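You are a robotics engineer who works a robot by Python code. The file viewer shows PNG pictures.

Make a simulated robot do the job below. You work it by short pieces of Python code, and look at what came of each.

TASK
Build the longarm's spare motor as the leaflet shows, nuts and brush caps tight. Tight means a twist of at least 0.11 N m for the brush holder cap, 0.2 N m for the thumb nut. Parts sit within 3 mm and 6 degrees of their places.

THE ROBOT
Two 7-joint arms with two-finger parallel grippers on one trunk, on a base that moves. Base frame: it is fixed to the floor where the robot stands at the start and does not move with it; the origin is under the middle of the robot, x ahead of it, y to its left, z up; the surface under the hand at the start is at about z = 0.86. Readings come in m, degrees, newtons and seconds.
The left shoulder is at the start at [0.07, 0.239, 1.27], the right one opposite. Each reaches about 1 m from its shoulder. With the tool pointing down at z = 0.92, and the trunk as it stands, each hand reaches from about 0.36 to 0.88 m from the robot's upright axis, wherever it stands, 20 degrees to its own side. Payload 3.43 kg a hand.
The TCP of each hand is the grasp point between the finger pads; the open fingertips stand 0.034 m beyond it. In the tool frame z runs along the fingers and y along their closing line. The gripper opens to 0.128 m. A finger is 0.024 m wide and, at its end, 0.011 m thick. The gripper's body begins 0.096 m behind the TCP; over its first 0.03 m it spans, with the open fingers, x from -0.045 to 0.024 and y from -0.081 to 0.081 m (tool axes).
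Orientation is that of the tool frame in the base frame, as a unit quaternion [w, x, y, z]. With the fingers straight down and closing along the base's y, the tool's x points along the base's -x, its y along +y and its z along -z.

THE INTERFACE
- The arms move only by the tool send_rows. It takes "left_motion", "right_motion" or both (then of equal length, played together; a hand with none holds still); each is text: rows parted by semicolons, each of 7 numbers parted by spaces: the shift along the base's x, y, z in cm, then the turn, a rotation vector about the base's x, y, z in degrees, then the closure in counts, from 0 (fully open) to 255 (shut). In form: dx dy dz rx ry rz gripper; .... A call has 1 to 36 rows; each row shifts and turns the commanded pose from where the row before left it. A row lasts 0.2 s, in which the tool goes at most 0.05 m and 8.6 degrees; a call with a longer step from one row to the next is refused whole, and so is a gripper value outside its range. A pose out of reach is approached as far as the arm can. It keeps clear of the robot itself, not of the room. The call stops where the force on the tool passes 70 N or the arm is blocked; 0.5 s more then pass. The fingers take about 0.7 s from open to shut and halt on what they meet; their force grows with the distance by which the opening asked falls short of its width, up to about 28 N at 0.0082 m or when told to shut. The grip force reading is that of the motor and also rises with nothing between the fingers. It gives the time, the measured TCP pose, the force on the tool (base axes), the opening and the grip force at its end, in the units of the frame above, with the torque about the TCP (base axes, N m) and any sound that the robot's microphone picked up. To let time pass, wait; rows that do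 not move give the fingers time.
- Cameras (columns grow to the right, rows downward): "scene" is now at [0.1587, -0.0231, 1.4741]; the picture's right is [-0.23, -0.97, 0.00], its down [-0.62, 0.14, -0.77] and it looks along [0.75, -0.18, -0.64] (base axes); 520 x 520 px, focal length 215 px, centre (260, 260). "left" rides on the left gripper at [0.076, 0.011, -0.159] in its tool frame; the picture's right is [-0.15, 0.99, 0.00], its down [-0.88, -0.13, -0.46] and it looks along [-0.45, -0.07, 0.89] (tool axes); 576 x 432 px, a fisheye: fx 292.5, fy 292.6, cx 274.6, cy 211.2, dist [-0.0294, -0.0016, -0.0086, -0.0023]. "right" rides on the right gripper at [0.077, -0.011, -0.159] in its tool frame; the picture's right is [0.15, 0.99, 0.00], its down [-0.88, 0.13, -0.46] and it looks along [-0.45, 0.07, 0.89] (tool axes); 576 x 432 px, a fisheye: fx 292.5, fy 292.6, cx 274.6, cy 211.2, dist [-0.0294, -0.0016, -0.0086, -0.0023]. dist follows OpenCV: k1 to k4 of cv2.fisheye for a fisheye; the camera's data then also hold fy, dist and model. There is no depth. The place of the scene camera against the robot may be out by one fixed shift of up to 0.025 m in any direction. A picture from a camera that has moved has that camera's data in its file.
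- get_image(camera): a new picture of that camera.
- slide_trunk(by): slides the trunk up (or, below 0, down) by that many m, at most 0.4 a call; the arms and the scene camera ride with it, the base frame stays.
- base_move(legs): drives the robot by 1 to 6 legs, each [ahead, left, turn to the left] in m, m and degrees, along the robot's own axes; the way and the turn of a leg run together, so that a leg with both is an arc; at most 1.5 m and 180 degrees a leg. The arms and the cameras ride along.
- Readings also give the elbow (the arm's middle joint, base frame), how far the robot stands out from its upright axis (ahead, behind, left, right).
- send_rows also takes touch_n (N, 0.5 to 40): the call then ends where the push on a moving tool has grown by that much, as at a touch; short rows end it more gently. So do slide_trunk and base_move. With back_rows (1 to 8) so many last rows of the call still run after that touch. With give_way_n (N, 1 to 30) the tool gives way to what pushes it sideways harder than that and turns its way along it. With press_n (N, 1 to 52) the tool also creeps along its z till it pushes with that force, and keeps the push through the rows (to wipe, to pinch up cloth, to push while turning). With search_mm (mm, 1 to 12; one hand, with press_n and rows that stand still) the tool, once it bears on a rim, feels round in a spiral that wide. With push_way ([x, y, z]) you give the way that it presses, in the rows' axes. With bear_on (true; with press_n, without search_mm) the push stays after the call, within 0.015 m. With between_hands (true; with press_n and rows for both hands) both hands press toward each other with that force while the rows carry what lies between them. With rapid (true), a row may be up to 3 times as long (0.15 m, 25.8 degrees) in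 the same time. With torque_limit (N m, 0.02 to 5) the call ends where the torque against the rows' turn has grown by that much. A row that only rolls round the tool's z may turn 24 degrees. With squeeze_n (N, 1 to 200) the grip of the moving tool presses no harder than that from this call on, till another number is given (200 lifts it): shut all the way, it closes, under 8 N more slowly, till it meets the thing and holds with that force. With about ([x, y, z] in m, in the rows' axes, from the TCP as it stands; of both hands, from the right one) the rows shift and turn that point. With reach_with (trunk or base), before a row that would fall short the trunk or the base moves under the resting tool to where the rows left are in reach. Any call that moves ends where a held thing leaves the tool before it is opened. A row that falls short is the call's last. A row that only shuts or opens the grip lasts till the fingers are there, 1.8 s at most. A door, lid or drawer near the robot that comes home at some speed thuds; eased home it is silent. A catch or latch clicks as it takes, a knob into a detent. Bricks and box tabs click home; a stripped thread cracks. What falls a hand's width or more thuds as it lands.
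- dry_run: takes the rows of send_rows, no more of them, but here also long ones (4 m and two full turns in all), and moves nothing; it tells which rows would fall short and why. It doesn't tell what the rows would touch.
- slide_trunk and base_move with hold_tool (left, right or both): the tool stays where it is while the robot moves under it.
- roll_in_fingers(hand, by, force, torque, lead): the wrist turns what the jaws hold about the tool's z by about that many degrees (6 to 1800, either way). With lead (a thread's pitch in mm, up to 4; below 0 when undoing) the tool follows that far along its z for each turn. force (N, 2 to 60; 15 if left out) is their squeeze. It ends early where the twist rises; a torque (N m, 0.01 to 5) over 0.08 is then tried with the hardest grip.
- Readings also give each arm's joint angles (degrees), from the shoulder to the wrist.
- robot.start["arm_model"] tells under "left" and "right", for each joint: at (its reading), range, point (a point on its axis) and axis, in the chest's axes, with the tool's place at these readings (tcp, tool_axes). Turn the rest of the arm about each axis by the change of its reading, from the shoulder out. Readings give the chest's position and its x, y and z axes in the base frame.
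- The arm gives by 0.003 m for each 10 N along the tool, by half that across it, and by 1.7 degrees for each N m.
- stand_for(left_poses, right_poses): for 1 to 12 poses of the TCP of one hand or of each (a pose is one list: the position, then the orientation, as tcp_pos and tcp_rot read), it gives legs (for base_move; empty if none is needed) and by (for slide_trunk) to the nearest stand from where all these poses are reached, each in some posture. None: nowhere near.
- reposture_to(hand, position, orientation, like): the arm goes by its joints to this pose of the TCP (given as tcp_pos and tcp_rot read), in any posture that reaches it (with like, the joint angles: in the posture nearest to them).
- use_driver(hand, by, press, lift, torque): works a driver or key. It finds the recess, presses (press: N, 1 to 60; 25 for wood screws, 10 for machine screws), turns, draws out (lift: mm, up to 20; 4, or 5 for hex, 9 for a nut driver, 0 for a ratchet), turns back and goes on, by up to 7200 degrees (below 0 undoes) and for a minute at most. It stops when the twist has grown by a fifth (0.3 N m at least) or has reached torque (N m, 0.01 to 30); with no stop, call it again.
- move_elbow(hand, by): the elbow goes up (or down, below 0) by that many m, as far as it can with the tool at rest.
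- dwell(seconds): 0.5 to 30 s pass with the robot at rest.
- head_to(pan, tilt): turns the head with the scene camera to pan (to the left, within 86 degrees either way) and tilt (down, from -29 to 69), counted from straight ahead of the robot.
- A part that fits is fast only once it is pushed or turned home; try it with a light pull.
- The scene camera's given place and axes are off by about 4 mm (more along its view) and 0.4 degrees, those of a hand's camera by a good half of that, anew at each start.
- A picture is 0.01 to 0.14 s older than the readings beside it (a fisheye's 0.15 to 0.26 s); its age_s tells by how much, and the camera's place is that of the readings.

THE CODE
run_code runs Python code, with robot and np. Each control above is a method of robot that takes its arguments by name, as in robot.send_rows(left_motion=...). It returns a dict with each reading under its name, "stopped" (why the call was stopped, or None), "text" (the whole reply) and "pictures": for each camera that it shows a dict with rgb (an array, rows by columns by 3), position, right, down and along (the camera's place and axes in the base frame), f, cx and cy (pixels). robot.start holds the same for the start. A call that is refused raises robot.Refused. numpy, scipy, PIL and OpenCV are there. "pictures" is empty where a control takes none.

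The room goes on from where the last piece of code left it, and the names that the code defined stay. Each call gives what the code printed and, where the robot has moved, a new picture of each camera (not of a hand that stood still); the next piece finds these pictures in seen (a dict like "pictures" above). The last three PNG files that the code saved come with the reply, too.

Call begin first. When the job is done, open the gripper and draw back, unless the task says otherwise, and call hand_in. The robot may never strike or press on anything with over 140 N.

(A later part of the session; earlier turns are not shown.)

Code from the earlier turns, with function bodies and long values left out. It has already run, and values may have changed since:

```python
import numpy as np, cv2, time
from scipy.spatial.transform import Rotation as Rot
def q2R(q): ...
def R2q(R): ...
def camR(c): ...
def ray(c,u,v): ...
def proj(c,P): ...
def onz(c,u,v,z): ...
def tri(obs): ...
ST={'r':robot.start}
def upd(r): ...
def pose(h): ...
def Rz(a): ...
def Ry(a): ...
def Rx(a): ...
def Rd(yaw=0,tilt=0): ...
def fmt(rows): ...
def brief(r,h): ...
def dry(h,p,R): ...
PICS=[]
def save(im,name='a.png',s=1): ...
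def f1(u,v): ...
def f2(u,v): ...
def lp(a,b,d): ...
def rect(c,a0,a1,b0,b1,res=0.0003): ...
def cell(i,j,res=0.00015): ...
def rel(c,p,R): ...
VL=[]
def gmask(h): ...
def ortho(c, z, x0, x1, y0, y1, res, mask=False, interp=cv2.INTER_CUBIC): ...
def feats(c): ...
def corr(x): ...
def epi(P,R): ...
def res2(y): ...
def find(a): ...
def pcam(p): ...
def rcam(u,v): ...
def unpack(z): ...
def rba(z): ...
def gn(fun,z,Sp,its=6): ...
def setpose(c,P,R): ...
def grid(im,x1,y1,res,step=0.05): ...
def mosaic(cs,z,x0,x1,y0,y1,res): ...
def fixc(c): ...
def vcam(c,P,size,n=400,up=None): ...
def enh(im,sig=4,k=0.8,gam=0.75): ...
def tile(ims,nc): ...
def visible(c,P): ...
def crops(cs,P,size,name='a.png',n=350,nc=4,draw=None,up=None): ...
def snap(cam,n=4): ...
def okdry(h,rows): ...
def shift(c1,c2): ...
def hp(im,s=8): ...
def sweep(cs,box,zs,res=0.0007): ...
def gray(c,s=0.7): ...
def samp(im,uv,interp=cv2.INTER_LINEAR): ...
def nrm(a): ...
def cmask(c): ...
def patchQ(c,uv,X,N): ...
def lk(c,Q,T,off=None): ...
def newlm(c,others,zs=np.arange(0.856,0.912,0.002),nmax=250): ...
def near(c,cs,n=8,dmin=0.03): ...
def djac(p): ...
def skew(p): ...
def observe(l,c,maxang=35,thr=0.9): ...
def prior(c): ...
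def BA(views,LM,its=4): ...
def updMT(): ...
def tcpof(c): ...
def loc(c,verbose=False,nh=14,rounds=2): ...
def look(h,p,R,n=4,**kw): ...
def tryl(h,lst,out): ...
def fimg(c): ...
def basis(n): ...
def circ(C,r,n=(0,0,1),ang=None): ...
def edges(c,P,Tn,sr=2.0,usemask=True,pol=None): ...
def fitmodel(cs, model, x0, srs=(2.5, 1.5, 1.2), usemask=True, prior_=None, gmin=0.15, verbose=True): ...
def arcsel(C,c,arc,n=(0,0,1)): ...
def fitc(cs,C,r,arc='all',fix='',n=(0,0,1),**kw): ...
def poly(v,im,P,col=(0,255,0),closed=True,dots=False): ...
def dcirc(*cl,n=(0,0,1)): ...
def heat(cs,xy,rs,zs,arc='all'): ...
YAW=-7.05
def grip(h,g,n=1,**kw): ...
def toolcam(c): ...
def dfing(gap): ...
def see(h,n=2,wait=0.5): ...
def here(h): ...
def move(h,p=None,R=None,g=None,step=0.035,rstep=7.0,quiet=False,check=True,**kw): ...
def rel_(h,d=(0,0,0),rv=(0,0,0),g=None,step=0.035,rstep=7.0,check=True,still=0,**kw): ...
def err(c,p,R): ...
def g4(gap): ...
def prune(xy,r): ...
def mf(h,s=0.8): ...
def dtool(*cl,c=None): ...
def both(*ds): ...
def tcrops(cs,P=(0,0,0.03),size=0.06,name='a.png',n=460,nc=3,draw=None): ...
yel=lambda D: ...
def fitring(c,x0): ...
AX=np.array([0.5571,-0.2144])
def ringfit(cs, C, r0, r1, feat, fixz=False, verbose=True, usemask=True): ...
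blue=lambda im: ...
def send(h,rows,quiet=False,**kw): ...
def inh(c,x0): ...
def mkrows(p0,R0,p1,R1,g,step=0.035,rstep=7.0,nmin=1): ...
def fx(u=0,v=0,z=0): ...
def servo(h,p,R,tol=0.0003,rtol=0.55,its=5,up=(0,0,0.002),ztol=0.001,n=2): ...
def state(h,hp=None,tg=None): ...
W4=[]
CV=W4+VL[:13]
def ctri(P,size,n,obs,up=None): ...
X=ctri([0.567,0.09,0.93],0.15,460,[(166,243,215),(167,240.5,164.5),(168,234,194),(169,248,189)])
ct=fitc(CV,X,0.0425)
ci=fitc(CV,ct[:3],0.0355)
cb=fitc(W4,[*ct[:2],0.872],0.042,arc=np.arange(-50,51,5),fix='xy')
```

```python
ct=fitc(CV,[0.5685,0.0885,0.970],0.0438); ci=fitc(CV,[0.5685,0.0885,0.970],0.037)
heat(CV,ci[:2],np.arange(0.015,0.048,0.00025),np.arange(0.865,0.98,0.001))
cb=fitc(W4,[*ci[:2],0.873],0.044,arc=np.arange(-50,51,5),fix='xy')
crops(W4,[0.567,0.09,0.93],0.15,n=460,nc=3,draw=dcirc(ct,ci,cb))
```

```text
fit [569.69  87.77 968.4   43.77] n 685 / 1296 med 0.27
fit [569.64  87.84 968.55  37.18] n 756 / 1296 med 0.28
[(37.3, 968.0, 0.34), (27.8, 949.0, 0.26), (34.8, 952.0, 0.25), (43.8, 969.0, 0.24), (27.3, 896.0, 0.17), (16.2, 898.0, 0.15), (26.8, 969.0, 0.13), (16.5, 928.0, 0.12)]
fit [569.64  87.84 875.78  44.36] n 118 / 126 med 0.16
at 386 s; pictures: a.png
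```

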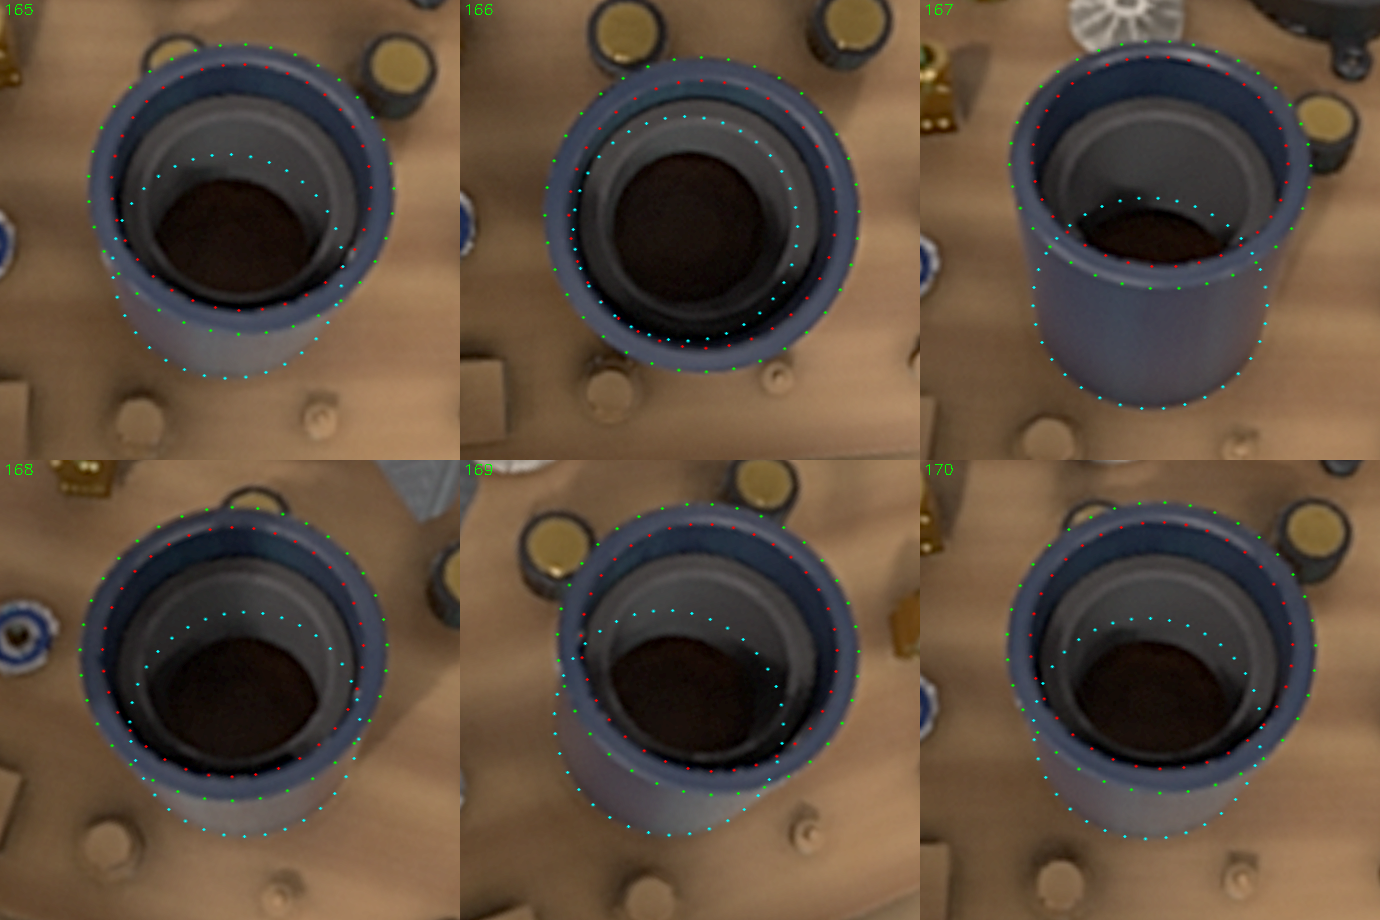

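```python
CN=np.array([0.5696,0.0878])
move('left',[*CN,1.01],Rd(YAW),g=g4(0.108))
c=servo('left',[*CN,1.008],Rd(YAW),tol=0.0006,its=1)
move('left',[*CN,0.950],Rd(YAW),step=0.012,touch_n=5)
c=servo('left',[*CN,0.948],Rd(YAW),tol=0.0005,its=2)
r=grip('left',255,3,squeeze_n=200)
c=state('left'); zg=(tcpof(c)[0][2]+pose('left')[0][2])/2
hc=fitc([toolcam(c)],[0,0,zg-0.9685],0.0372,fix='z',usemask=False)
rel_('left',[0,0,0.015],step=0.003); c=state('left')
hc=fitc([toolcam(c)],hc[:3],0.0372,fix='z',usemask=False)
tcrops([c],P=[0,0,-0.01],size=0.13,n=700,draw=dcirc(hc))
```

```text
left t=387.6 p=[0.5695 0.089  1.011 ] F=[-0.4  0.1 -0.2] T=[-0.01  0.    0.02] gap=0.1080 gf=0.1 stop=None
  servo 171 172 [ 0.29 -0.89 -2.2 ] [-0.11 -0.31  0.1 ]
  servo 172 185 [-0.15  0.45  1.13] [-0.13 -0.25  0.09]
left t=392.2 p=[0.5702 0.0874 0.9501] F=[-0.6 -0.1 -0.8] T=[0.01 0.01 0.  ] gap=0.1080 gf=0.1 stop=None
  servo 173 82 [-0.43  0.07 -2.55] [0.02 0.15 0.14]
  servo 174 84 [-0.51 -0.08  0.34] [0.02 0.14 0.16]
  servo 175 81 [-0.23 -0.12 -0.23] [0.02 0.16 0.15]
left t=396.2 p=[0.5695 0.0875 0.948 ] F=[-1.  -1.9  0. ] T=[ 0.19 -0.12  0.01] gap=0.0873 gf=27.8 stop=None
state 176 p=[569.85  87.96 947.83] rd=[569.5  87.5 948. ] F=[-1.9 -1.6  0. ] T=[-0.01, -0.29, 0.05] gap=0.0873
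fit [ -0.01   0.11 -20.59  37.27] n 71 / 72 med 0.18
left t=398.6 p=[0.5685 0.0893 0.9633] F=[  0.    0.6 -14.2] T=[ 0.03  0.   -0.01] gap=0.0873 gf=27.8 stop=None
state 177 p=[569.59  88.29 963.31] rd=[568.7  89.2 963.4] F=[  0.4   0.2 -14.4] T=[0.06, -0.01, 0.0] gap=0.0873
fit [  0.31   0.17 -20.59  37.14] n 72 / 72 med 0.16
at 399 s; pictures: scene, left, a.png
```

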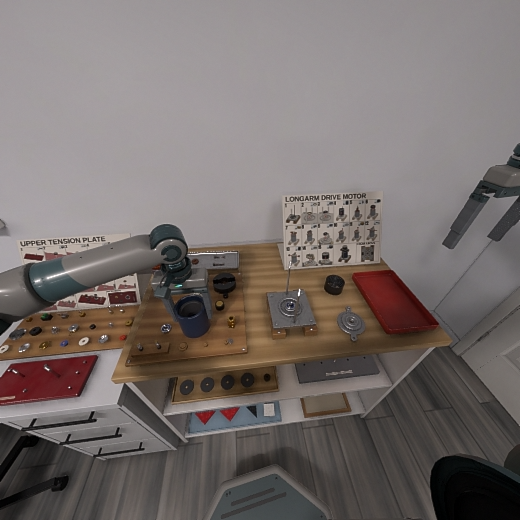

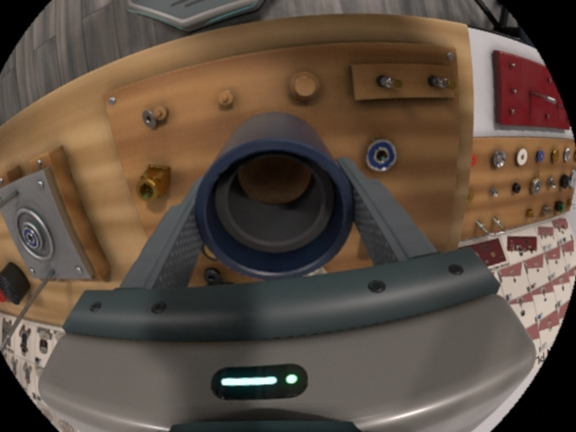

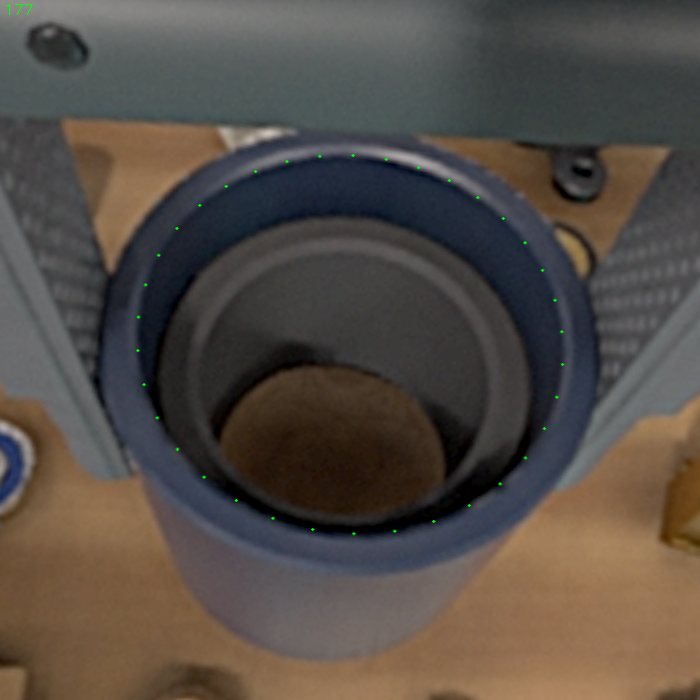

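```python
prune(CN,0.05)
def inc(c): return fitc([toolcam(c)],hc[:3],0.0372,fix='z',usemask=False)
move('left',[*CN,1.01],Rd(YAW),step=0.008)
hc=inc(snap('left',1))
assert abs(hc[0])<0.0015
move('left',fx(0,0.13,1.01),Rd(YAW),step=0.012)
c=see('left'); hc=inc(c)
assert abs(hc[0])<0.002
move('left',fx(0,0.11,1.005),Rd(YAW),step=0.012)
move('left',fx(0,0,1.005),Rd(YAW),step=0.008,touch_n=6)
c=see('left'); hc=inc(c)
move('left',fx(0,0,0.99),Rd(YAW),step=0.005,touch_n=4)
c=servo('left',fx(0,0,0.987),Rd(YAW),its=3); hc=inc(c)
hcb=fitc([toolcam(c)],[0,0,0.0759],0.0436,arc=np.arange(-50,51,5),fix='zr',usemask=False)
tcrops([c],P=[0,0,0.02],size=0.16,n=800,draw=dcirc(hc,hcb))
```

```text
left t=401.6 p=[0.5702 0.0877 1.009 ] F=[  0.8   0.  -14.6] T=[-0.02 -0.04  0.  ] gap=0.0873 gf=28.2 stop=None
fit [  0.55   0.17 -20.59  37.02] n 71 / 72 med 0.18
left t=406.0 p=[ 0.5726 -0.0857  1.011 ] F=[ -0.5   0.8 -15.2] T=[-0.01 -0.01 -0.03] gap=0.0873 gf=27.9 stop=None
fit [  0.58   0.15 -20.59  37.04] n 71 / 72 med 0.18
left t=407.4 p=[ 0.5699 -0.1053  1.0062] F=[  0.7   0.1 -15. ] T=[-0.01 -0.02  0.04] gap=0.0873 gf=28.4 stop=None
left t=412.4 p=[ 0.5583 -0.2148  1.0037] F=[ -0.3   0.3 -15. ] T=[-0.04  0.    0.03] gap=0.0873 gf=28.0 stop=None
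fit [  0.56   0.18 -20.59  37.03] n 71 / 72 med 0.13
left t=414.0 p=[ 0.5558 -0.2149  0.99  ] F=[  0.8  -0.3 -15.7] T=[ 0.04  0.   -0.03] gap=0.0873 gf=28.0 stop=None
  servo 181 542 [ 1.03  0.21 -3.12] [ 0.39  0.22 -0.39]
  servo 182 535 [-0.06 -0.42  0.12] [ 0.38  0.11 -0.38]
  servo 183 553 [-0.66 -0.01 -0.31] [-0.17  0.21  0.11]
  servo 184 559 [-0.54 -0.1  -0.28] [-0.17  0.21  0.11]
fit [  0.57   0.19 -20.59  37.04] n 71 / 72 med 0.16
fit [ 0.5   0.01 75.9  43.6 ] n 19 / 21 med 0.11
at 418 s; pictures: scene, left, a.png
```

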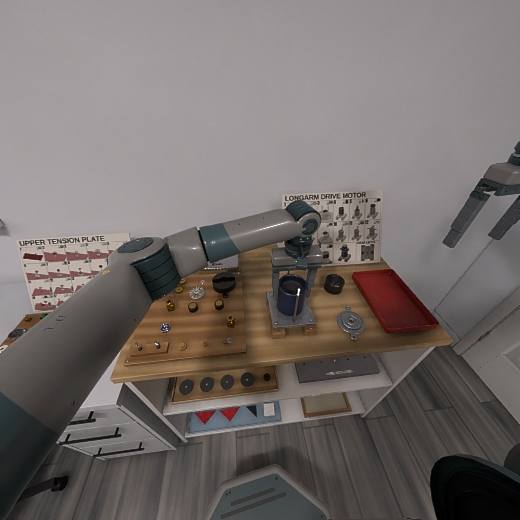

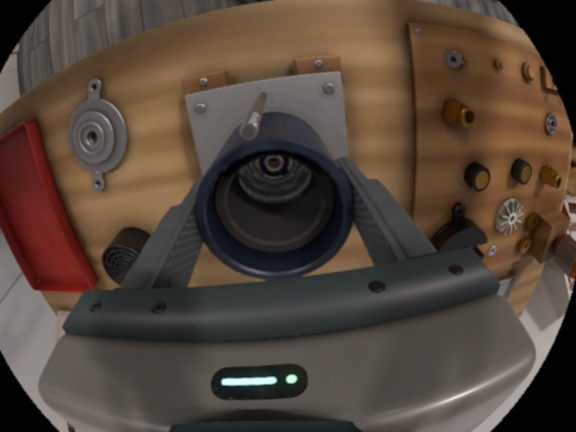

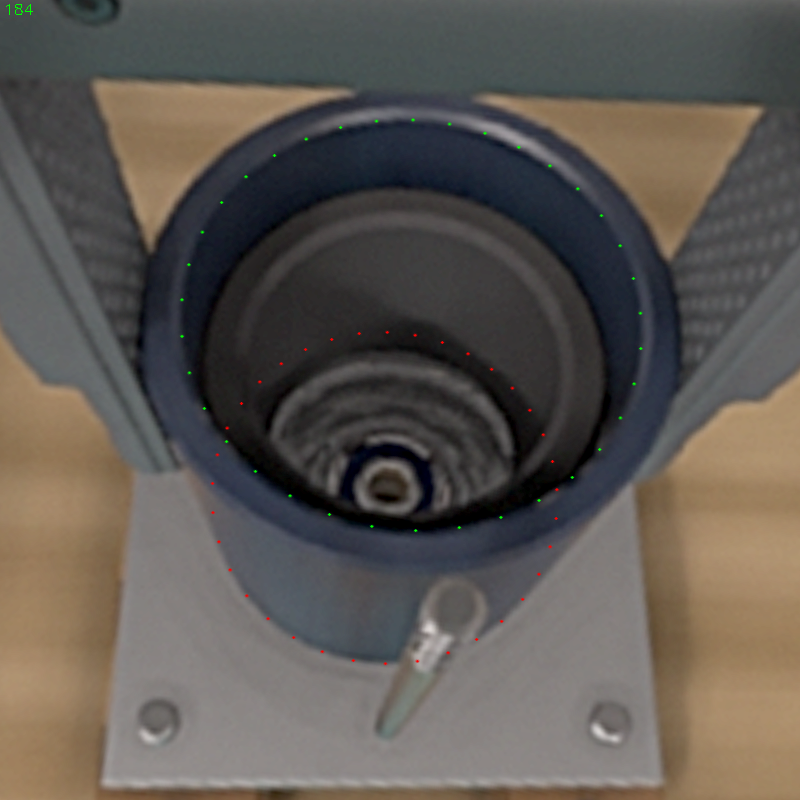

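```python
r=rel_('left',[0,0,-0.014],step=0.001,touch_n=8.0)
c=state('left',np.array([0.0005,0,0.0759]),np.r_[AX,0])
r=rel_('left',[0,0,-0.006],step=0.001,touch_n=10.0)
c=state('left',np.array([0.0005,0,0.0759]),np.r_[AX,0]); hc=inc(c)
```

```text
left t=421.4 p=[ 0.5579 -0.2138  0.9795] F=[  0.9  -1.3 -13.3] T=[-0.08  0.02 -0.02] gap=0.0873 gf=27.6 stop=stopped in row 13 (left hand): the force on the tool changed by as much as was asked; the commanded p
state 185 p=[ 556.88 -214.46  978.99] rd=[ 557.9 -213.8  979.5] F=[  0.8  -0.9 -14. ] T=[-0.1, -0.03, 0.01] gap=0.0873 part-tgt=[ -0.54   0.08 903.09]
left t=423.8 p=[ 0.5579 -0.2138  0.9795] F=[  1.5  -1.7 -13.3] T=[-0.1   0.04  0.05] gap=0.0873 gf=28.5 stop=stopped in row 6 (left hand): the force on the tool changed by as much as was asked; the commanded po
state 186 p=[ 556.81 -214.52  978.95] rd=[ 557.8 -213.9  979.5] F=[  1.2  -0.7 -14. ] T=[-0.05, 0.02, -0.01] gap=0.0873 part-tgt=[ -0.62   0.06 903.05]
fit [  0.55   0.19 -20.59  37.06] n 71 / 72 med 0.17
at 425 s; pictures: scene, left
```

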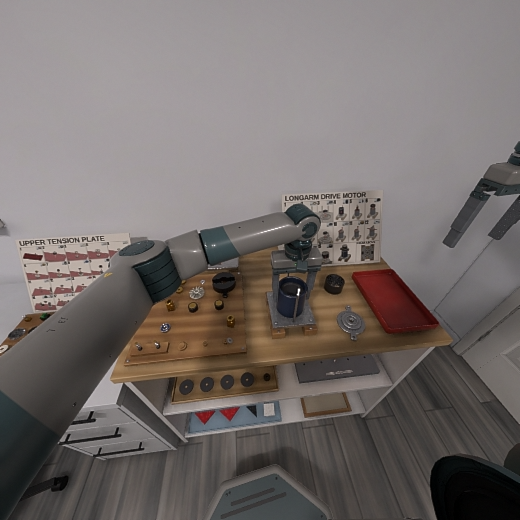

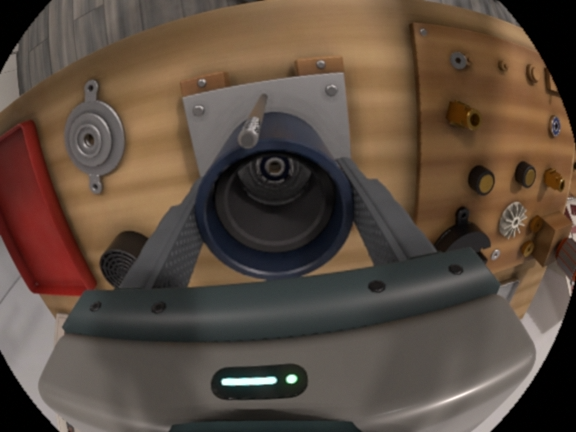

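```python
r=rel_('left',[0,0,-0.0055],step=0.001); state('left')
r=grip('left',g4(0.11),3)
c=state('left')
rel_('left',[0,0,0.09],step=0.012)
cs=[see('left',3),look('left',fx(0.06,0,1.075),Rd(YAW)),look('left',fx(0,0,1.12),Rd(YAW,15))]
ci=fitc(cs,[*AX,0.9985],0.0372); ct=fitc(cs,[*AX,0.9985],0.0438)
crops(cs,[*AX,0.96],0.16,n=460,draw=dcirc(ci,ct))
```

```text
left t=426.1 p=[ 0.558  -0.214   0.9795] F=[-0.4  2.9  4.2] T=[-0.54  0.27 -0.14] gap=0.0873 gf=28.3 stop=None
state 187 p=[ 557.15 -214.91  978.97] rd=[ 558.2 -214.3  979.5] F=[ 0.1 -0.3  2.2] T=[0.01, -0.2, -0.07] gap=0.0873
left t=428.8 p=[ 0.5564 -0.2143  0.9805] F=[-0.4  0.6 -0.1] T=[-0.03  0.02  0.03] gap=0.1103 gf=0.0 stop=None
state 188 p=[ 557.01 -214.68  979.43] rd=[ 556.5 -214.3  980.2] F=[ 0.2 -0.1  0.1] T=[-0.01, 0.0, 0.0] gap=0.1103
left t=432.0 p=[ 0.5554 -0.2152  1.0638] F=[-0.3  0.4  0.1] T=[0.   0.01 0.01] gap=0.1103 gf=0.0 stop=None
fit [ 557.4  -214.46  998.16   37.19] n 205 / 216 med 0.14
fit [ 557.23 -214.52  999.02   43.52] n 196 / 216 med 0.14
at 436 s; pictures: scene, left, a.png
```

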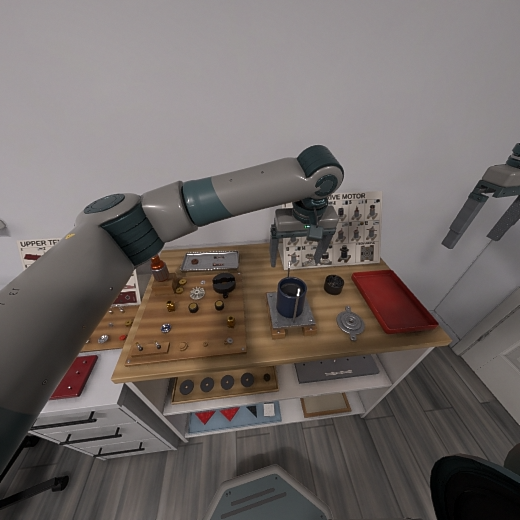

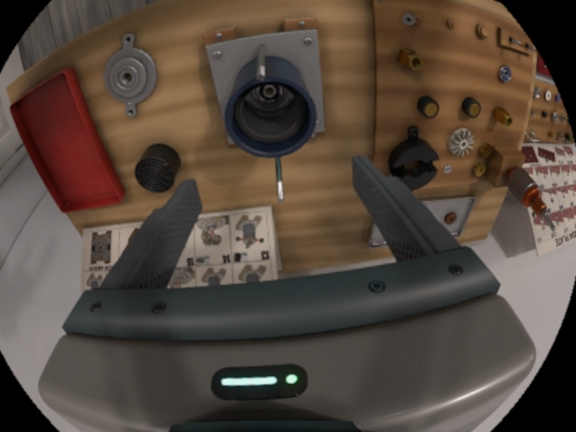

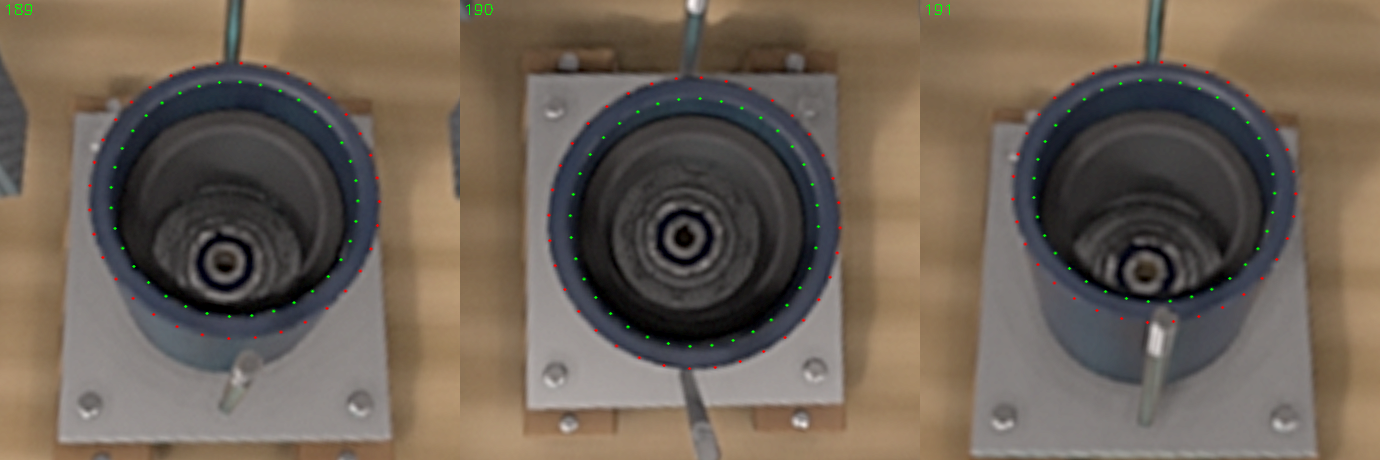

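```python
def boxpts(x0,x1,y0,y1,z0,z1,d=0.006):
    g=[np.linspace(a,b,max(2,int((b-a)/d)+1)) for a,b in ((x0,x1),(y0,y1),(z0,z1))]
    P=np.stack(np.meshgrid(*g,indexing='ij'),-1); m=np.ones(P.shape[:3],bool); m[1:-1,1:-1,1:-1]=False; return P[m]
def handpts(h,gap):
    o={}; sy=0.011 if h=='left' else -0.011
    f=np.vstack([boxpts(-.012,.012,gap/2,gap/2+.011,-0.005,.034,.004),boxpts(-.012,.012,gap/2,gap/2+.02,-0.096,-0.005)])
    o['finger']=np.vstack([f,f*[1,-1,1]]); o['body']=np.vstack([boxpts(-.045,.024,-.081,.081,-.126,-.096,.004),boxpts(-.045,.045,-.081,.081,-.17,-.126),boxpts(-.05,.05,-.05,.05,-.30,-.17,.01)])
    o['cam']=boxpts(0.045,0.115,sy-.028,sy+.028,-.21,-.145); return o
OBS={'rodF':('c',fx(0.057)[:2],0.003,0.9,1.051),'rodN':('c',fx(-0.057)[:2],0.003,0.9,1.051),'can':('c',AX,0.044,0.9,0.9985),
 'arm':('c',(0.775,0.197),0.027,0.87,1.0),'arm2':('c',(0.775,0.197),0.014,0.87,1.07),'table':('b',(0.67,-0.21),(0.27,0.495),0.8,0.86),'board':('b',(0.648,0.097),(0.172,0.172),0.8,0.872),'plate':('b',AX,(0.08,0.066),0.8,0.902)}
def odist(P,o):
    if o[0]=='c': dr=np.linalg.norm(P[:,:2]-o[1],axis=1)-o[2]
    else:
        q=np.abs((P[:,:2]-o[1])@Rz(YAW)[:2,:2])-o[2]; dr=np.linalg.norm(np.maximum(q,0),axis=1)+np.minimum(q.max(1),0)
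    dz=np.maximum(P[:,2]-o[4],o[3]-P[:,2]); return (np.hypot(np.maximum(dr,0),np.maximum(dz,0))+np.minimum(np.maximum(dr,dz),0)).min()
def clear(h,p,R,gap=None,path=True,lim=0.02,skip=(),frm=None):
    gap=ST['r'][h+'_finger_gap'] if gap is None else gap; H=handpts(h,gap); p0,R0=here(h) if frm is None else frm; rv=Rot.from_matrix(R@R0.T).as_rotvec(); out={}
    n=int(max(np.linalg.norm(np.array(p)-p0)/0.006,np.linalg.norm(rv)/0.04))+2
    for s in (np.linspace(0,1,n) if path else [1]):
        Rs=Rot.from_rotvec(rv*s).as_matrix()@R0; ps=p0+(np.array(p)-p0)*s
        for a,Q in H.items():
            P=Q@Rs.T+ps
            for b,o in OBS.items():
                if b in skip: continue
                d=odist(P,o)
                if d<lim: out[a+'/'+b]=min(out.get(a+'/'+b,1),round(float(d),4))
    return out
def smove(h,p,R,m=0.006,skip=(),**kw):
    o=clear(h,p,R,lim=m,skip=skip)
    if o: raise RuntimeError('clearance %s'%o)
    return move(h,p,R,**kw)
def look(h,p,R,n=4,**kw):
    r=smove(h,np.array(p,float),R,quiet=True,**kw)
    return see(h,n,0.6)
smove('left',[0.62,0.15,1.12],Rd(YAW),g=0)
W5=[]
tryl('left',[((0.70,0.20,1.05),-7,0,30),((0.72,0.20,1.0),-7,0,45),((0.74,0.20,0.99),-7,0,60),((0.70,0.19,1.03),20,0,45),((0.70,0.21,1.03),-40,0,45),((0.72,0.20,1.12),-7,0,20),((0.775,0.197,1.12),-7,0,0)],W5)
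crops(W5,[0.775,0.197,0.99],0.2,n=560,nc=3)
```

```text
left t=439.2 p=[0.6211 0.1484 1.1182] F=[ 0.3 -0.5  0. ] T=[ 0.03  0.02 -0.01] gap=0.1282 gf=0.1 stop=None
[(192, 301), (193, 127), (194, 25), (195, 115), (196, 96), (197, 318), (198, 296)]
at 456 s; pictures: scene, left, a.png
```

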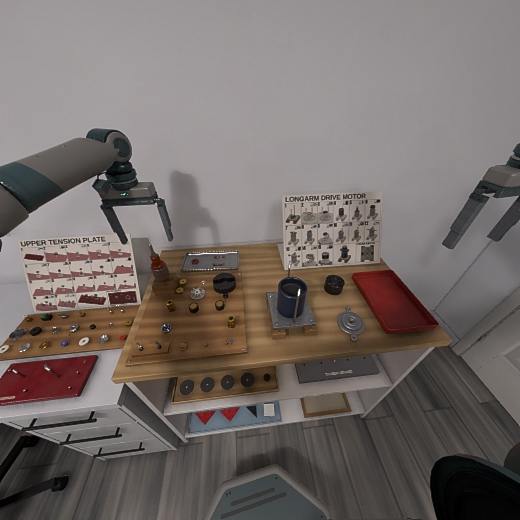

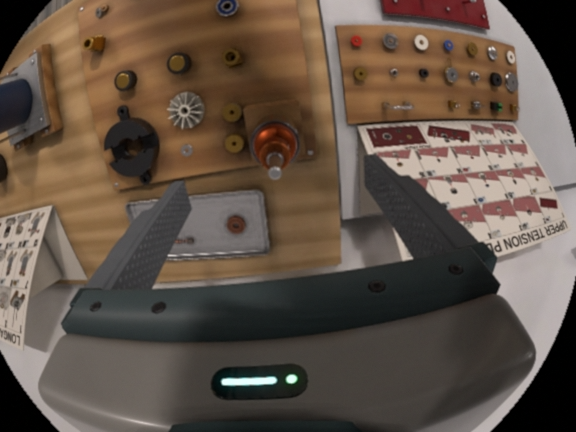

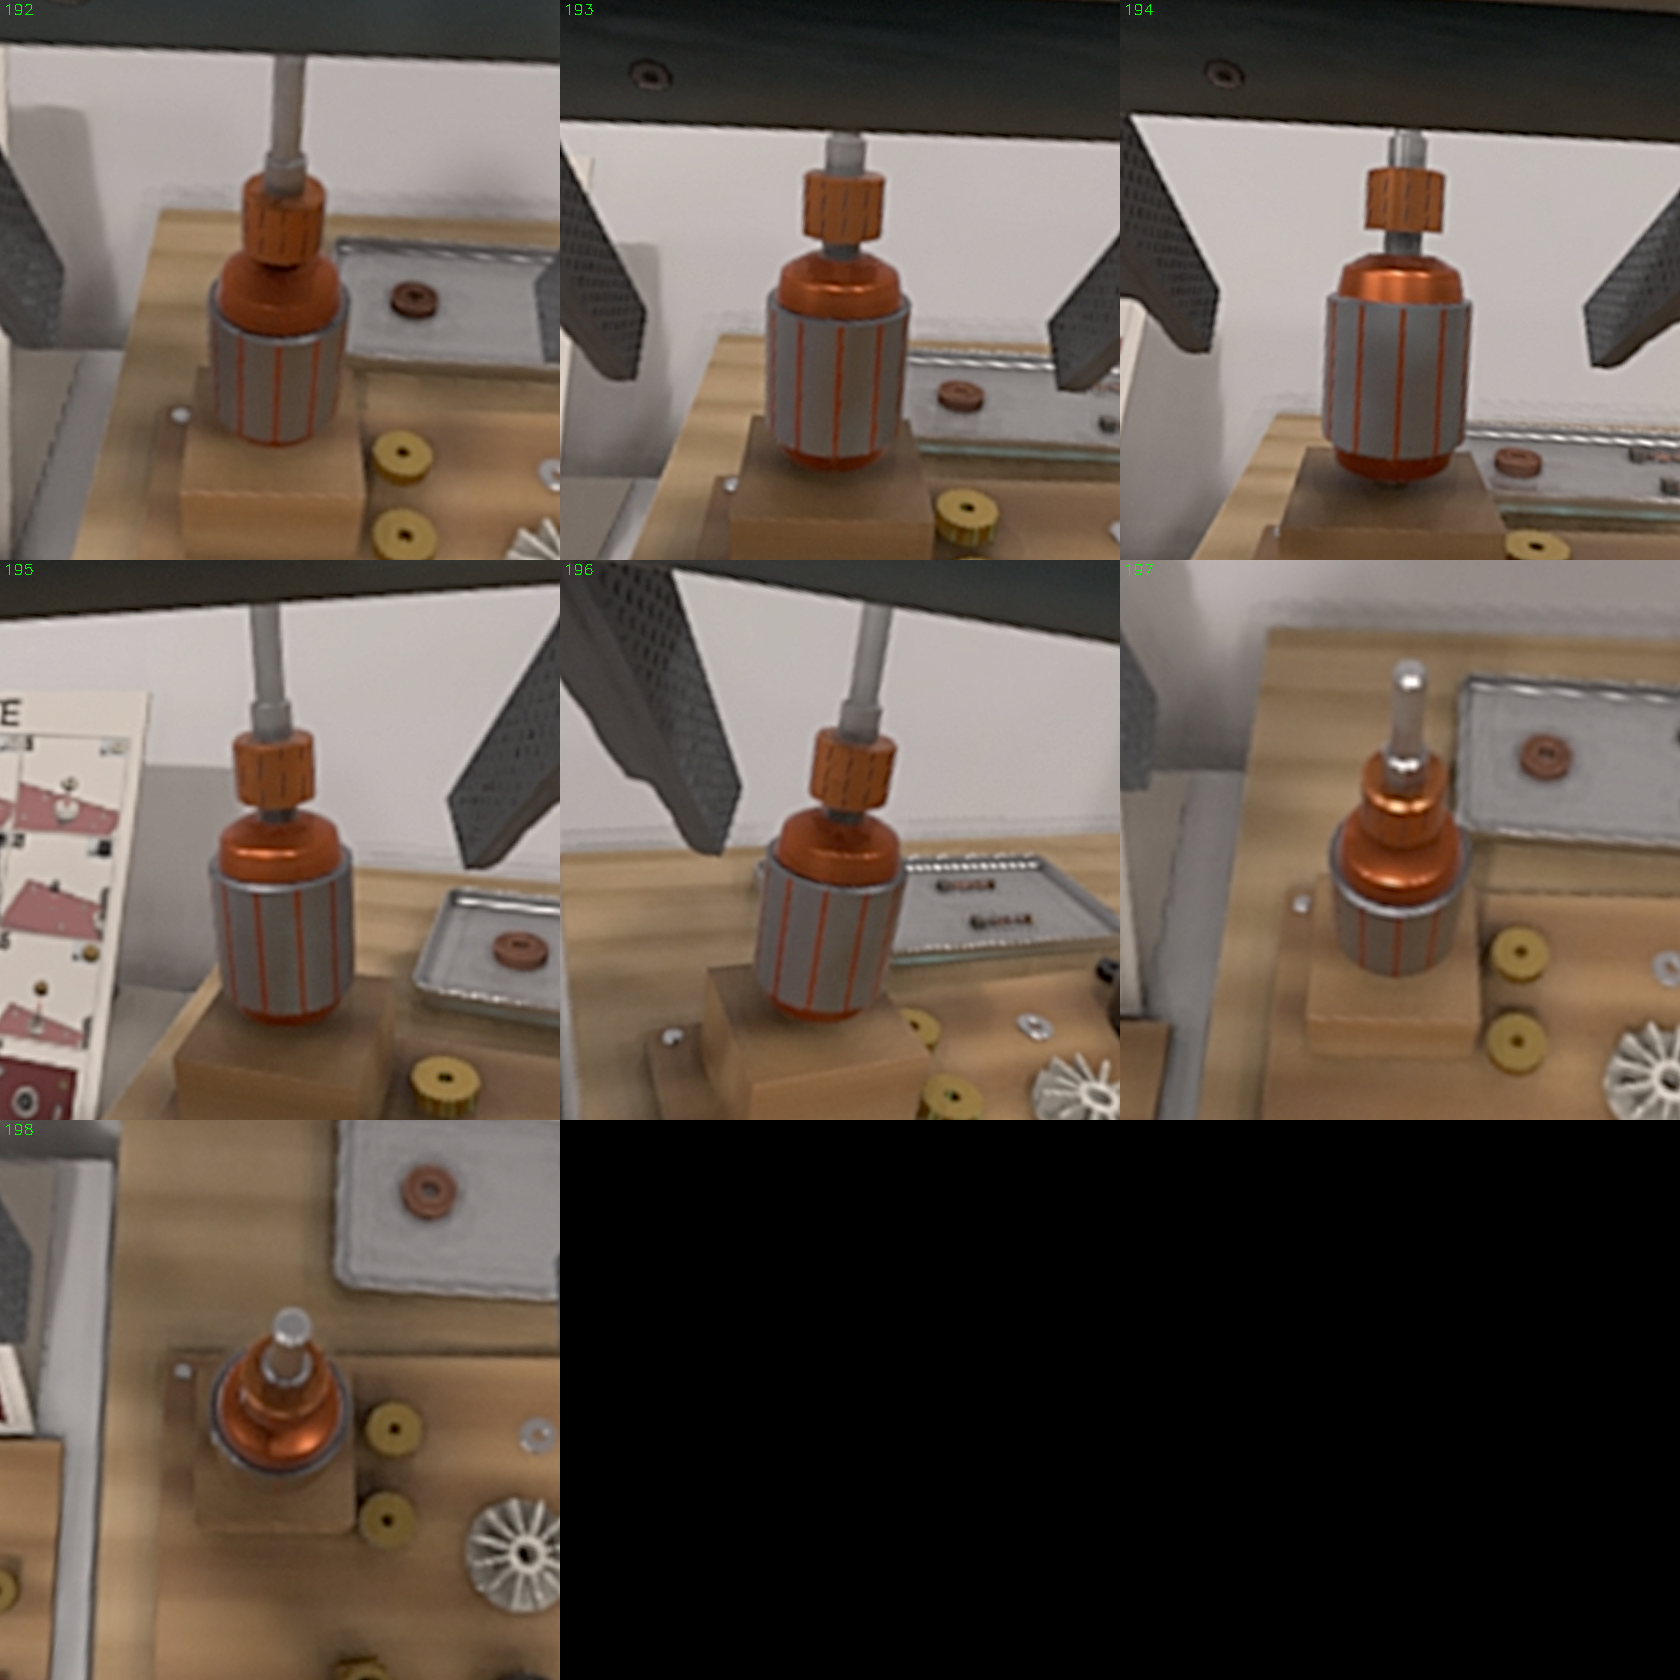

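```python
def sil(c,A,d,r,s):
    d=d/np.linalg.norm(d); v=c['position']-A; v=v-d*(v@d); D=np.linalg.norm(v); v/=D; w=np.cross(d,v); ca=r/D; sa=np.sqrt(1-ca*ca)
    P=np.vstack([A+np.outer(s,d)+r*(ca*v+k*sa*w) for k in (-1,1)]); return P,np.tile(d,(len(P),1))
def fitaxis(cs,A,d,segs,fixr=False,pri=None,**kw):
    # A: point, d: direction; segs: (radius,s0,s1) along d
    a,b,d=basis(d); A=np.array(A,float)
    def ax(x): return A+x[0]*a+x[1]*b,(d+x[2]*10*a+x[3]*10*b)
    def model(x,c,xr=None):
        o=[sil(c,*ax(x),x[4+k],np.arange(s0,s1,0.0012)) for k,(r,s0,s1) in enumerate(segs)]
        return np.vstack([q[0] for q in o]),np.vstack([q[1] for q in o])
    x=fitmodel(cs,model,[0,0,0,0]+[s[0] for s in segs],prior_=(list(pri) if pri is not None else [0.02]*4)+[1e-6 if fixr else 0.002]*len(segs),**kw)
    A1,d1=ax(x); d1/=np.linalg.norm(d1)
    def dr(v,im):
        poly(v,im,model(x,v)[0][::2],dots=True)
    return A1,d1,dr
def side(c,A,d,s0,s1,w=0.035,res=0.00025):
    v=c['position']-A; v-=d*(v@d); v/=np.linalg.norm(v); wv_=np.cross(d,v)
    S,T=np.meshgrid(np.arange(s1,s0,-res),np.arange(-w,w,res),indexing='ij'); P=A+S[...,None]*d+T[...,None]*wv_
    im=enh(samp(c['rgb'],proj(c,P),cv2.INTER_CUBIC))
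    for s in np.arange(np.ceil(s0/0.01)*0.01,s1,0.01):
        r=int((s1-s)/res); cv2.line(im,(0,r),(25,r),(0,255,0),1); cv2.line(im,(int(w/res)-4,r),(int(w/res)+4,r),(0,255,0),1); cv2.putText(im,'%d'%round(s*1000),(0,r-2),0,0.4,(0,255,0),1)
    return im
A,d,dr=fitaxis(W5[:5]+[VL[9]],[0.7735,0.1985,1.0],[0,0,1],[(0.0245,-0.065,-0.03),(0.014,0.004,0.018),(0.005,0.04,0.062)],srs=(4,2.5,1.5,1.2)); print(A,d,np.degrees(d[:2]))
crops(W5[:6],[0.775,0.197,0.99],0.2,n=460,nc=3,draw=dr)
save(np.hstack([side(c,A,d,-0.13,0.08) for c in (W5[1],W5[2],W5[3],W5[4],VL[9])]),'b.png')
```

```text
fit [ 0.71 -1.41  0.45  0.02 25.56 13.35  4.67] n 589 / 732 med 0.18
[0.7742 0.1971 1.    ] [0.0045 0.0002 1.    ] [0.2578 0.0095]
at 456 s; pictures: a.png, b.png
```

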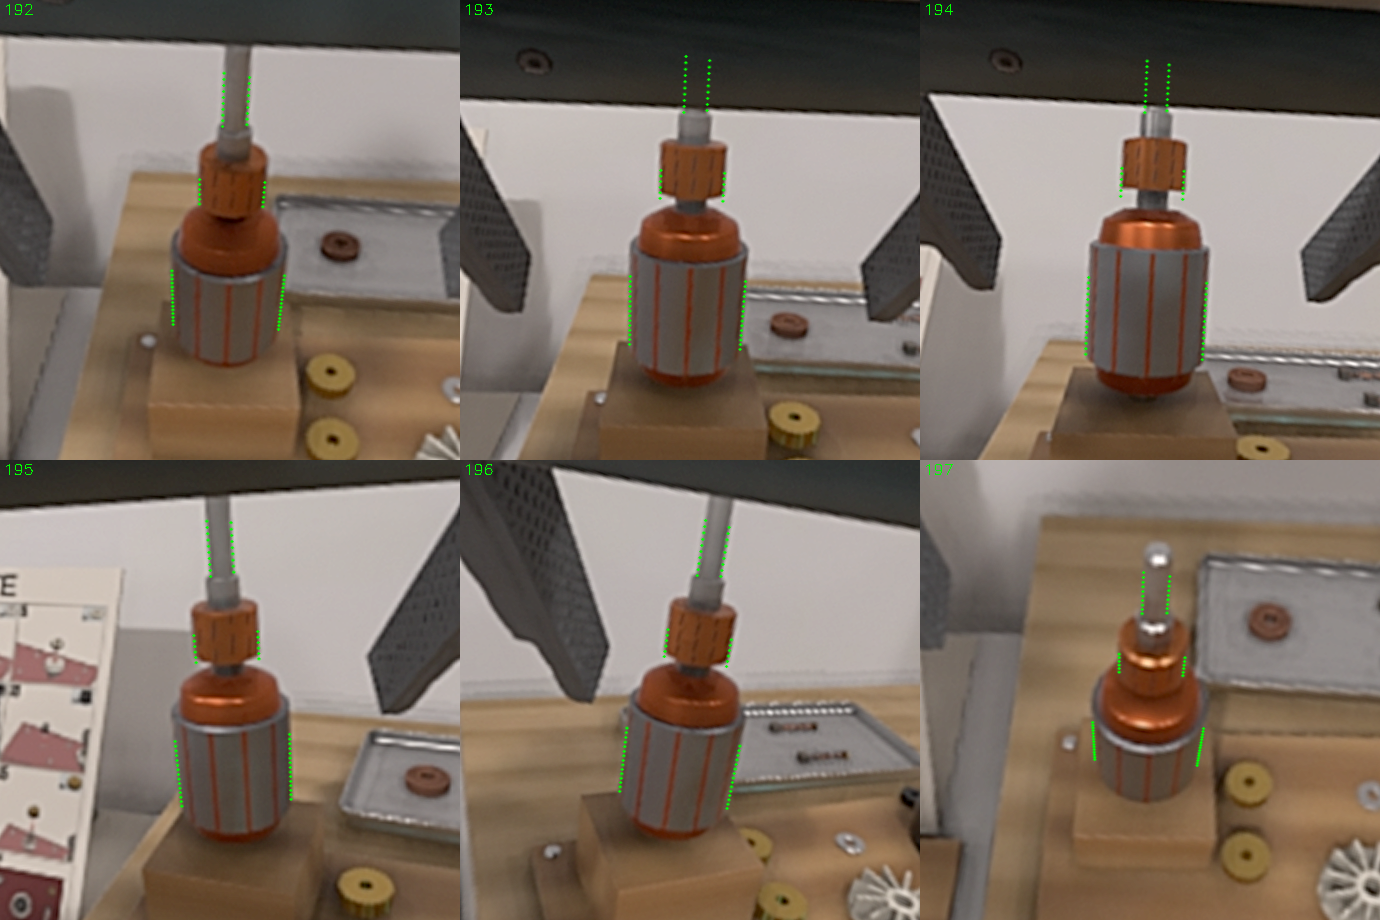

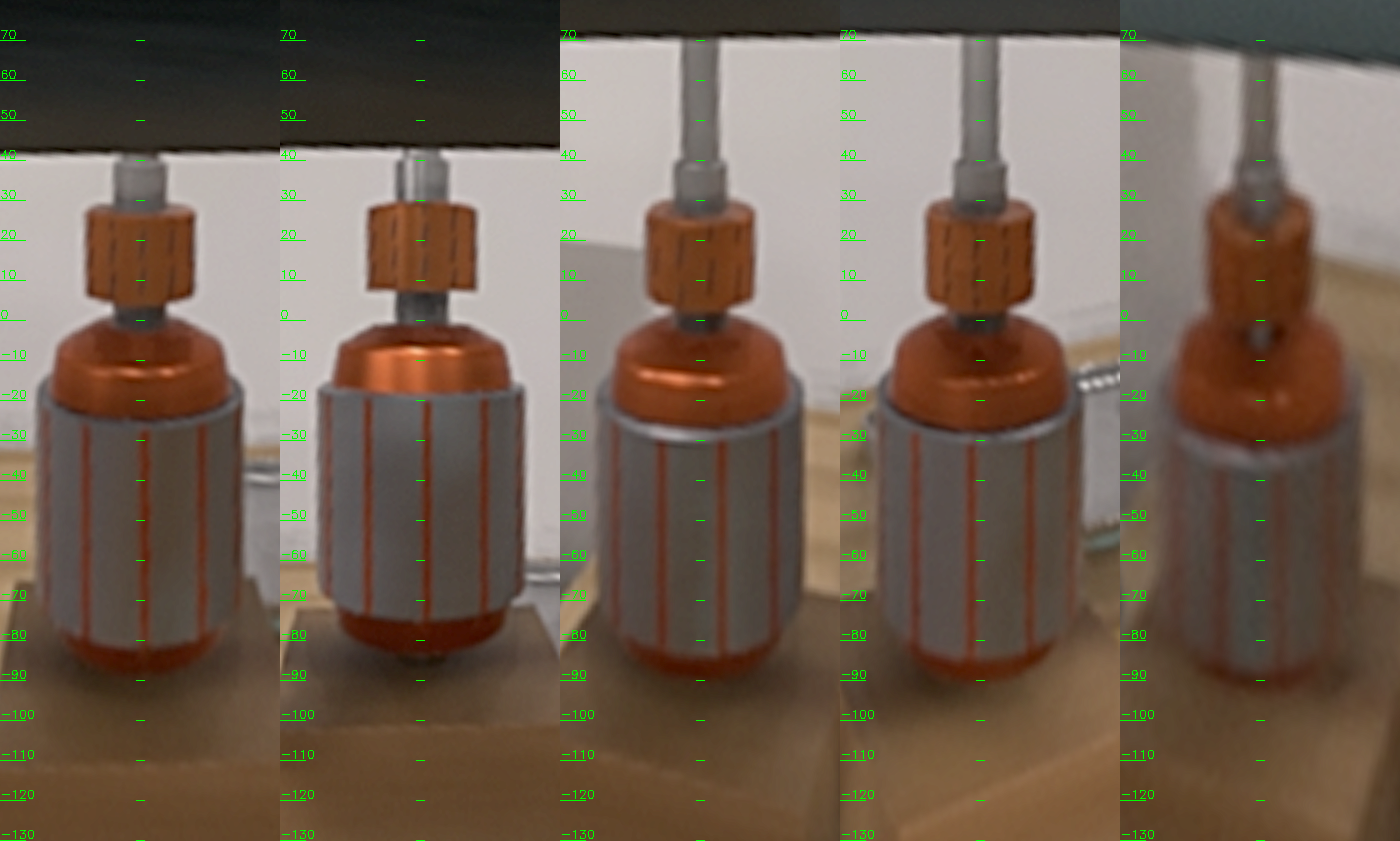

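```python
AR=np.array([0.7743,0.1971])
move('left',[*AR,1.12],Rd(YAW),g=g4(0.045))
move('left',[*AR,1.075],Rd(YAW),step=0.012,touch_n=5)
c=servo('left',[*AR,1.07],Rd(YAW),tol=0.0006,its=2)
move('left',[*AR,1.043],Rd(YAW),step=0.008,touch_n=5)
c=servo('left',[*AR,1.041],Rd(YAW),tol=0.0004,its=3)
r=grip('left',255,3,squeeze_n=200)
c0_=state('left'); zg=(tcpof(c0_)[0][2]+pose('left')[0][2])/2; print(zg)
rel_('left',[0,0,0.02],step=0.003); c=state('left')
tcrops([c0_,c],P=[0,0,0.02],size=0.11,n=600)
```

```text
left t=457.2 p=[0.7754 0.1974 1.1201] F=[ 0.4 -0.5  0.4] T=[0.01 0.   0.  ] gap=0.0455 gf=0.0 stop=None
left t=459.7 p=[0.7737 0.1964 1.074 ] F=[0.4 0.  0.1] T=[0.   0.01 0.  ] gap=0.0455 gf=0.1 stop=None
  servo 199 272 [ 0.91  0.5  -4.09] [0.03 0.12 0.01]
  servo 200 257 [-0.05  0.18  0.57] [-0.    0.14 -0.02]
left t=463.1 p=[0.7736 0.1986 1.0449] F=[0. 0. 0.] T=[0.   0.01 0.  ] gap=0.0455 gf=0.1 stop=None
  servo 201 242 [ 0.53 -0.32 -3.57] [-0.04  0.15 -0.02]
  servo 202 235 [-0.56 -0.3   0.3 ] [ 0.02  0.15 -0.01]
  servo 203 234 [-0.05 -0.37  0.46] [ 0.02  0.17 -0.  ]
left t=466.9 p=[0.7738 0.1964 1.0405] F=[-0.5  0.   0.2] T=[ 0.06  0.06 -0.04] gap=0.0276 gf=27.8 stop=None
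state 204 p=[ 774.7   196.87 1040.32] rd=[ 775.   197.8 1040.4] F=[-0.6  0.3  0. ] T=[0.05, 0.02, 0.0] gap=0.0276
1.0403590291752014
left t=470.3 p=[0.7735 0.197  1.0628] F=[ 0.8 -0.3 -8.8] T=[-0.03  0.    0.02] gap=0.0276 gf=28.2 stop=None
state 205 p=[ 773.68  197.1  1061.31] rd=[ 773.4  197.  1063. ] F=[ 0.4  0.2 -9.3] T=[-0.02, -0.08, -0.02] gap=0.0276
at 471 s; pictures: scene, left, a.png
```

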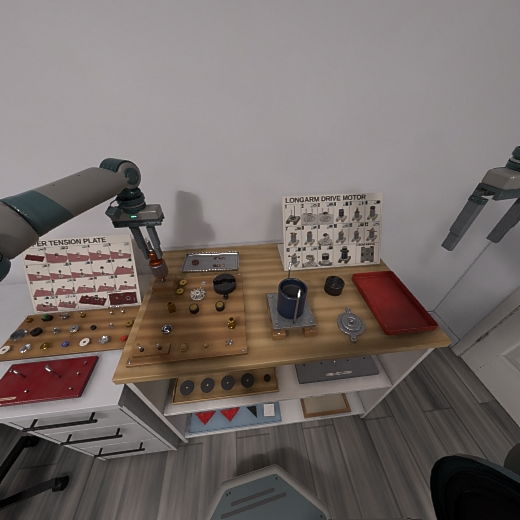

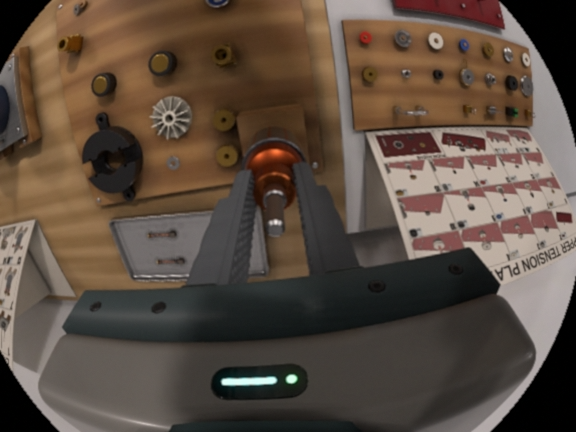

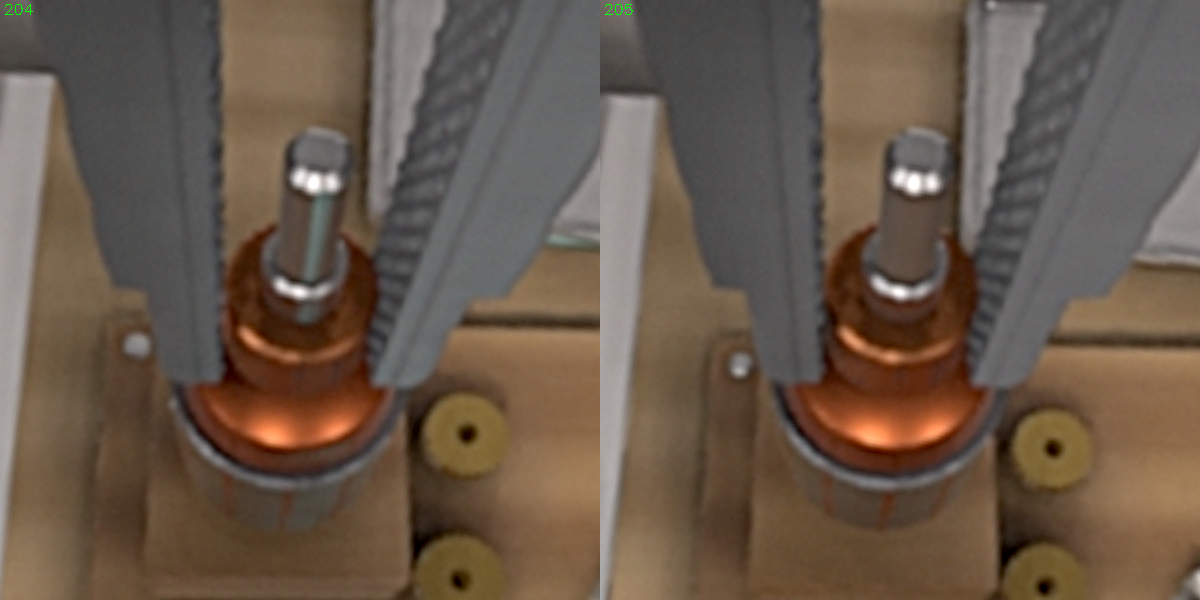

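```python
rel_('left',[0,0,0.04],step=0.004); c=state('left')
del OBS['arm'],OBS['arm2']; OBS['block']=('b',AR,(0.034,0.034),0.8,0.917); prune(AR,0.03)
def Rzx(z,x):
    z=np.array(z,float); z/=np.linalg.norm(z); x=np.array(x,float); x=x-z*(x@z); x/=np.linalg.norm(x); return np.array([x,np.cross(z,x),z]).T
U=Rz(YAW)[:,0]; Vv=Rz(YAW)[:,1]; Z=np.array([0,0,1.])
for xd in (Z,-U,-Z):
    dry('right',fx(0,-0.12,1.06),Rzx(Vv,xd))
print(ST['r']['right_joint angles'])
```

```text
left t=473.6 p=[0.7742 0.1972 1.1012] F=[-0.7 -0.6 -9.3] T=[ 0.02 -0.01  0.04] gap=0.0276 gf=28.5 stop=None
state 206 p=[ 774.48  197.11 1101.5 ] rd=[ 774.3  197.3 1101.3] F=[ 0.3  0.2 -9.2] T=[-0.01, -0.01, -0.01] gap=0.0276
every row is in reach
every row is in reach
right hand would fall short: row 3, 4, 5, 6, 7, 8, 9, 10, 11, 12 (row 3: joint 7 at its end (1 is at the shoulder); short by 0.016 m and 6.0 degrees; another posture of the arm reaches the last pose; with reach_with the robot looks for a place from which the rows are in reach)
[101.8, 84.4, -76.5, 97.6, -85.2, 114.7, -165.4]
at 474 s; pictures: scene, left
```

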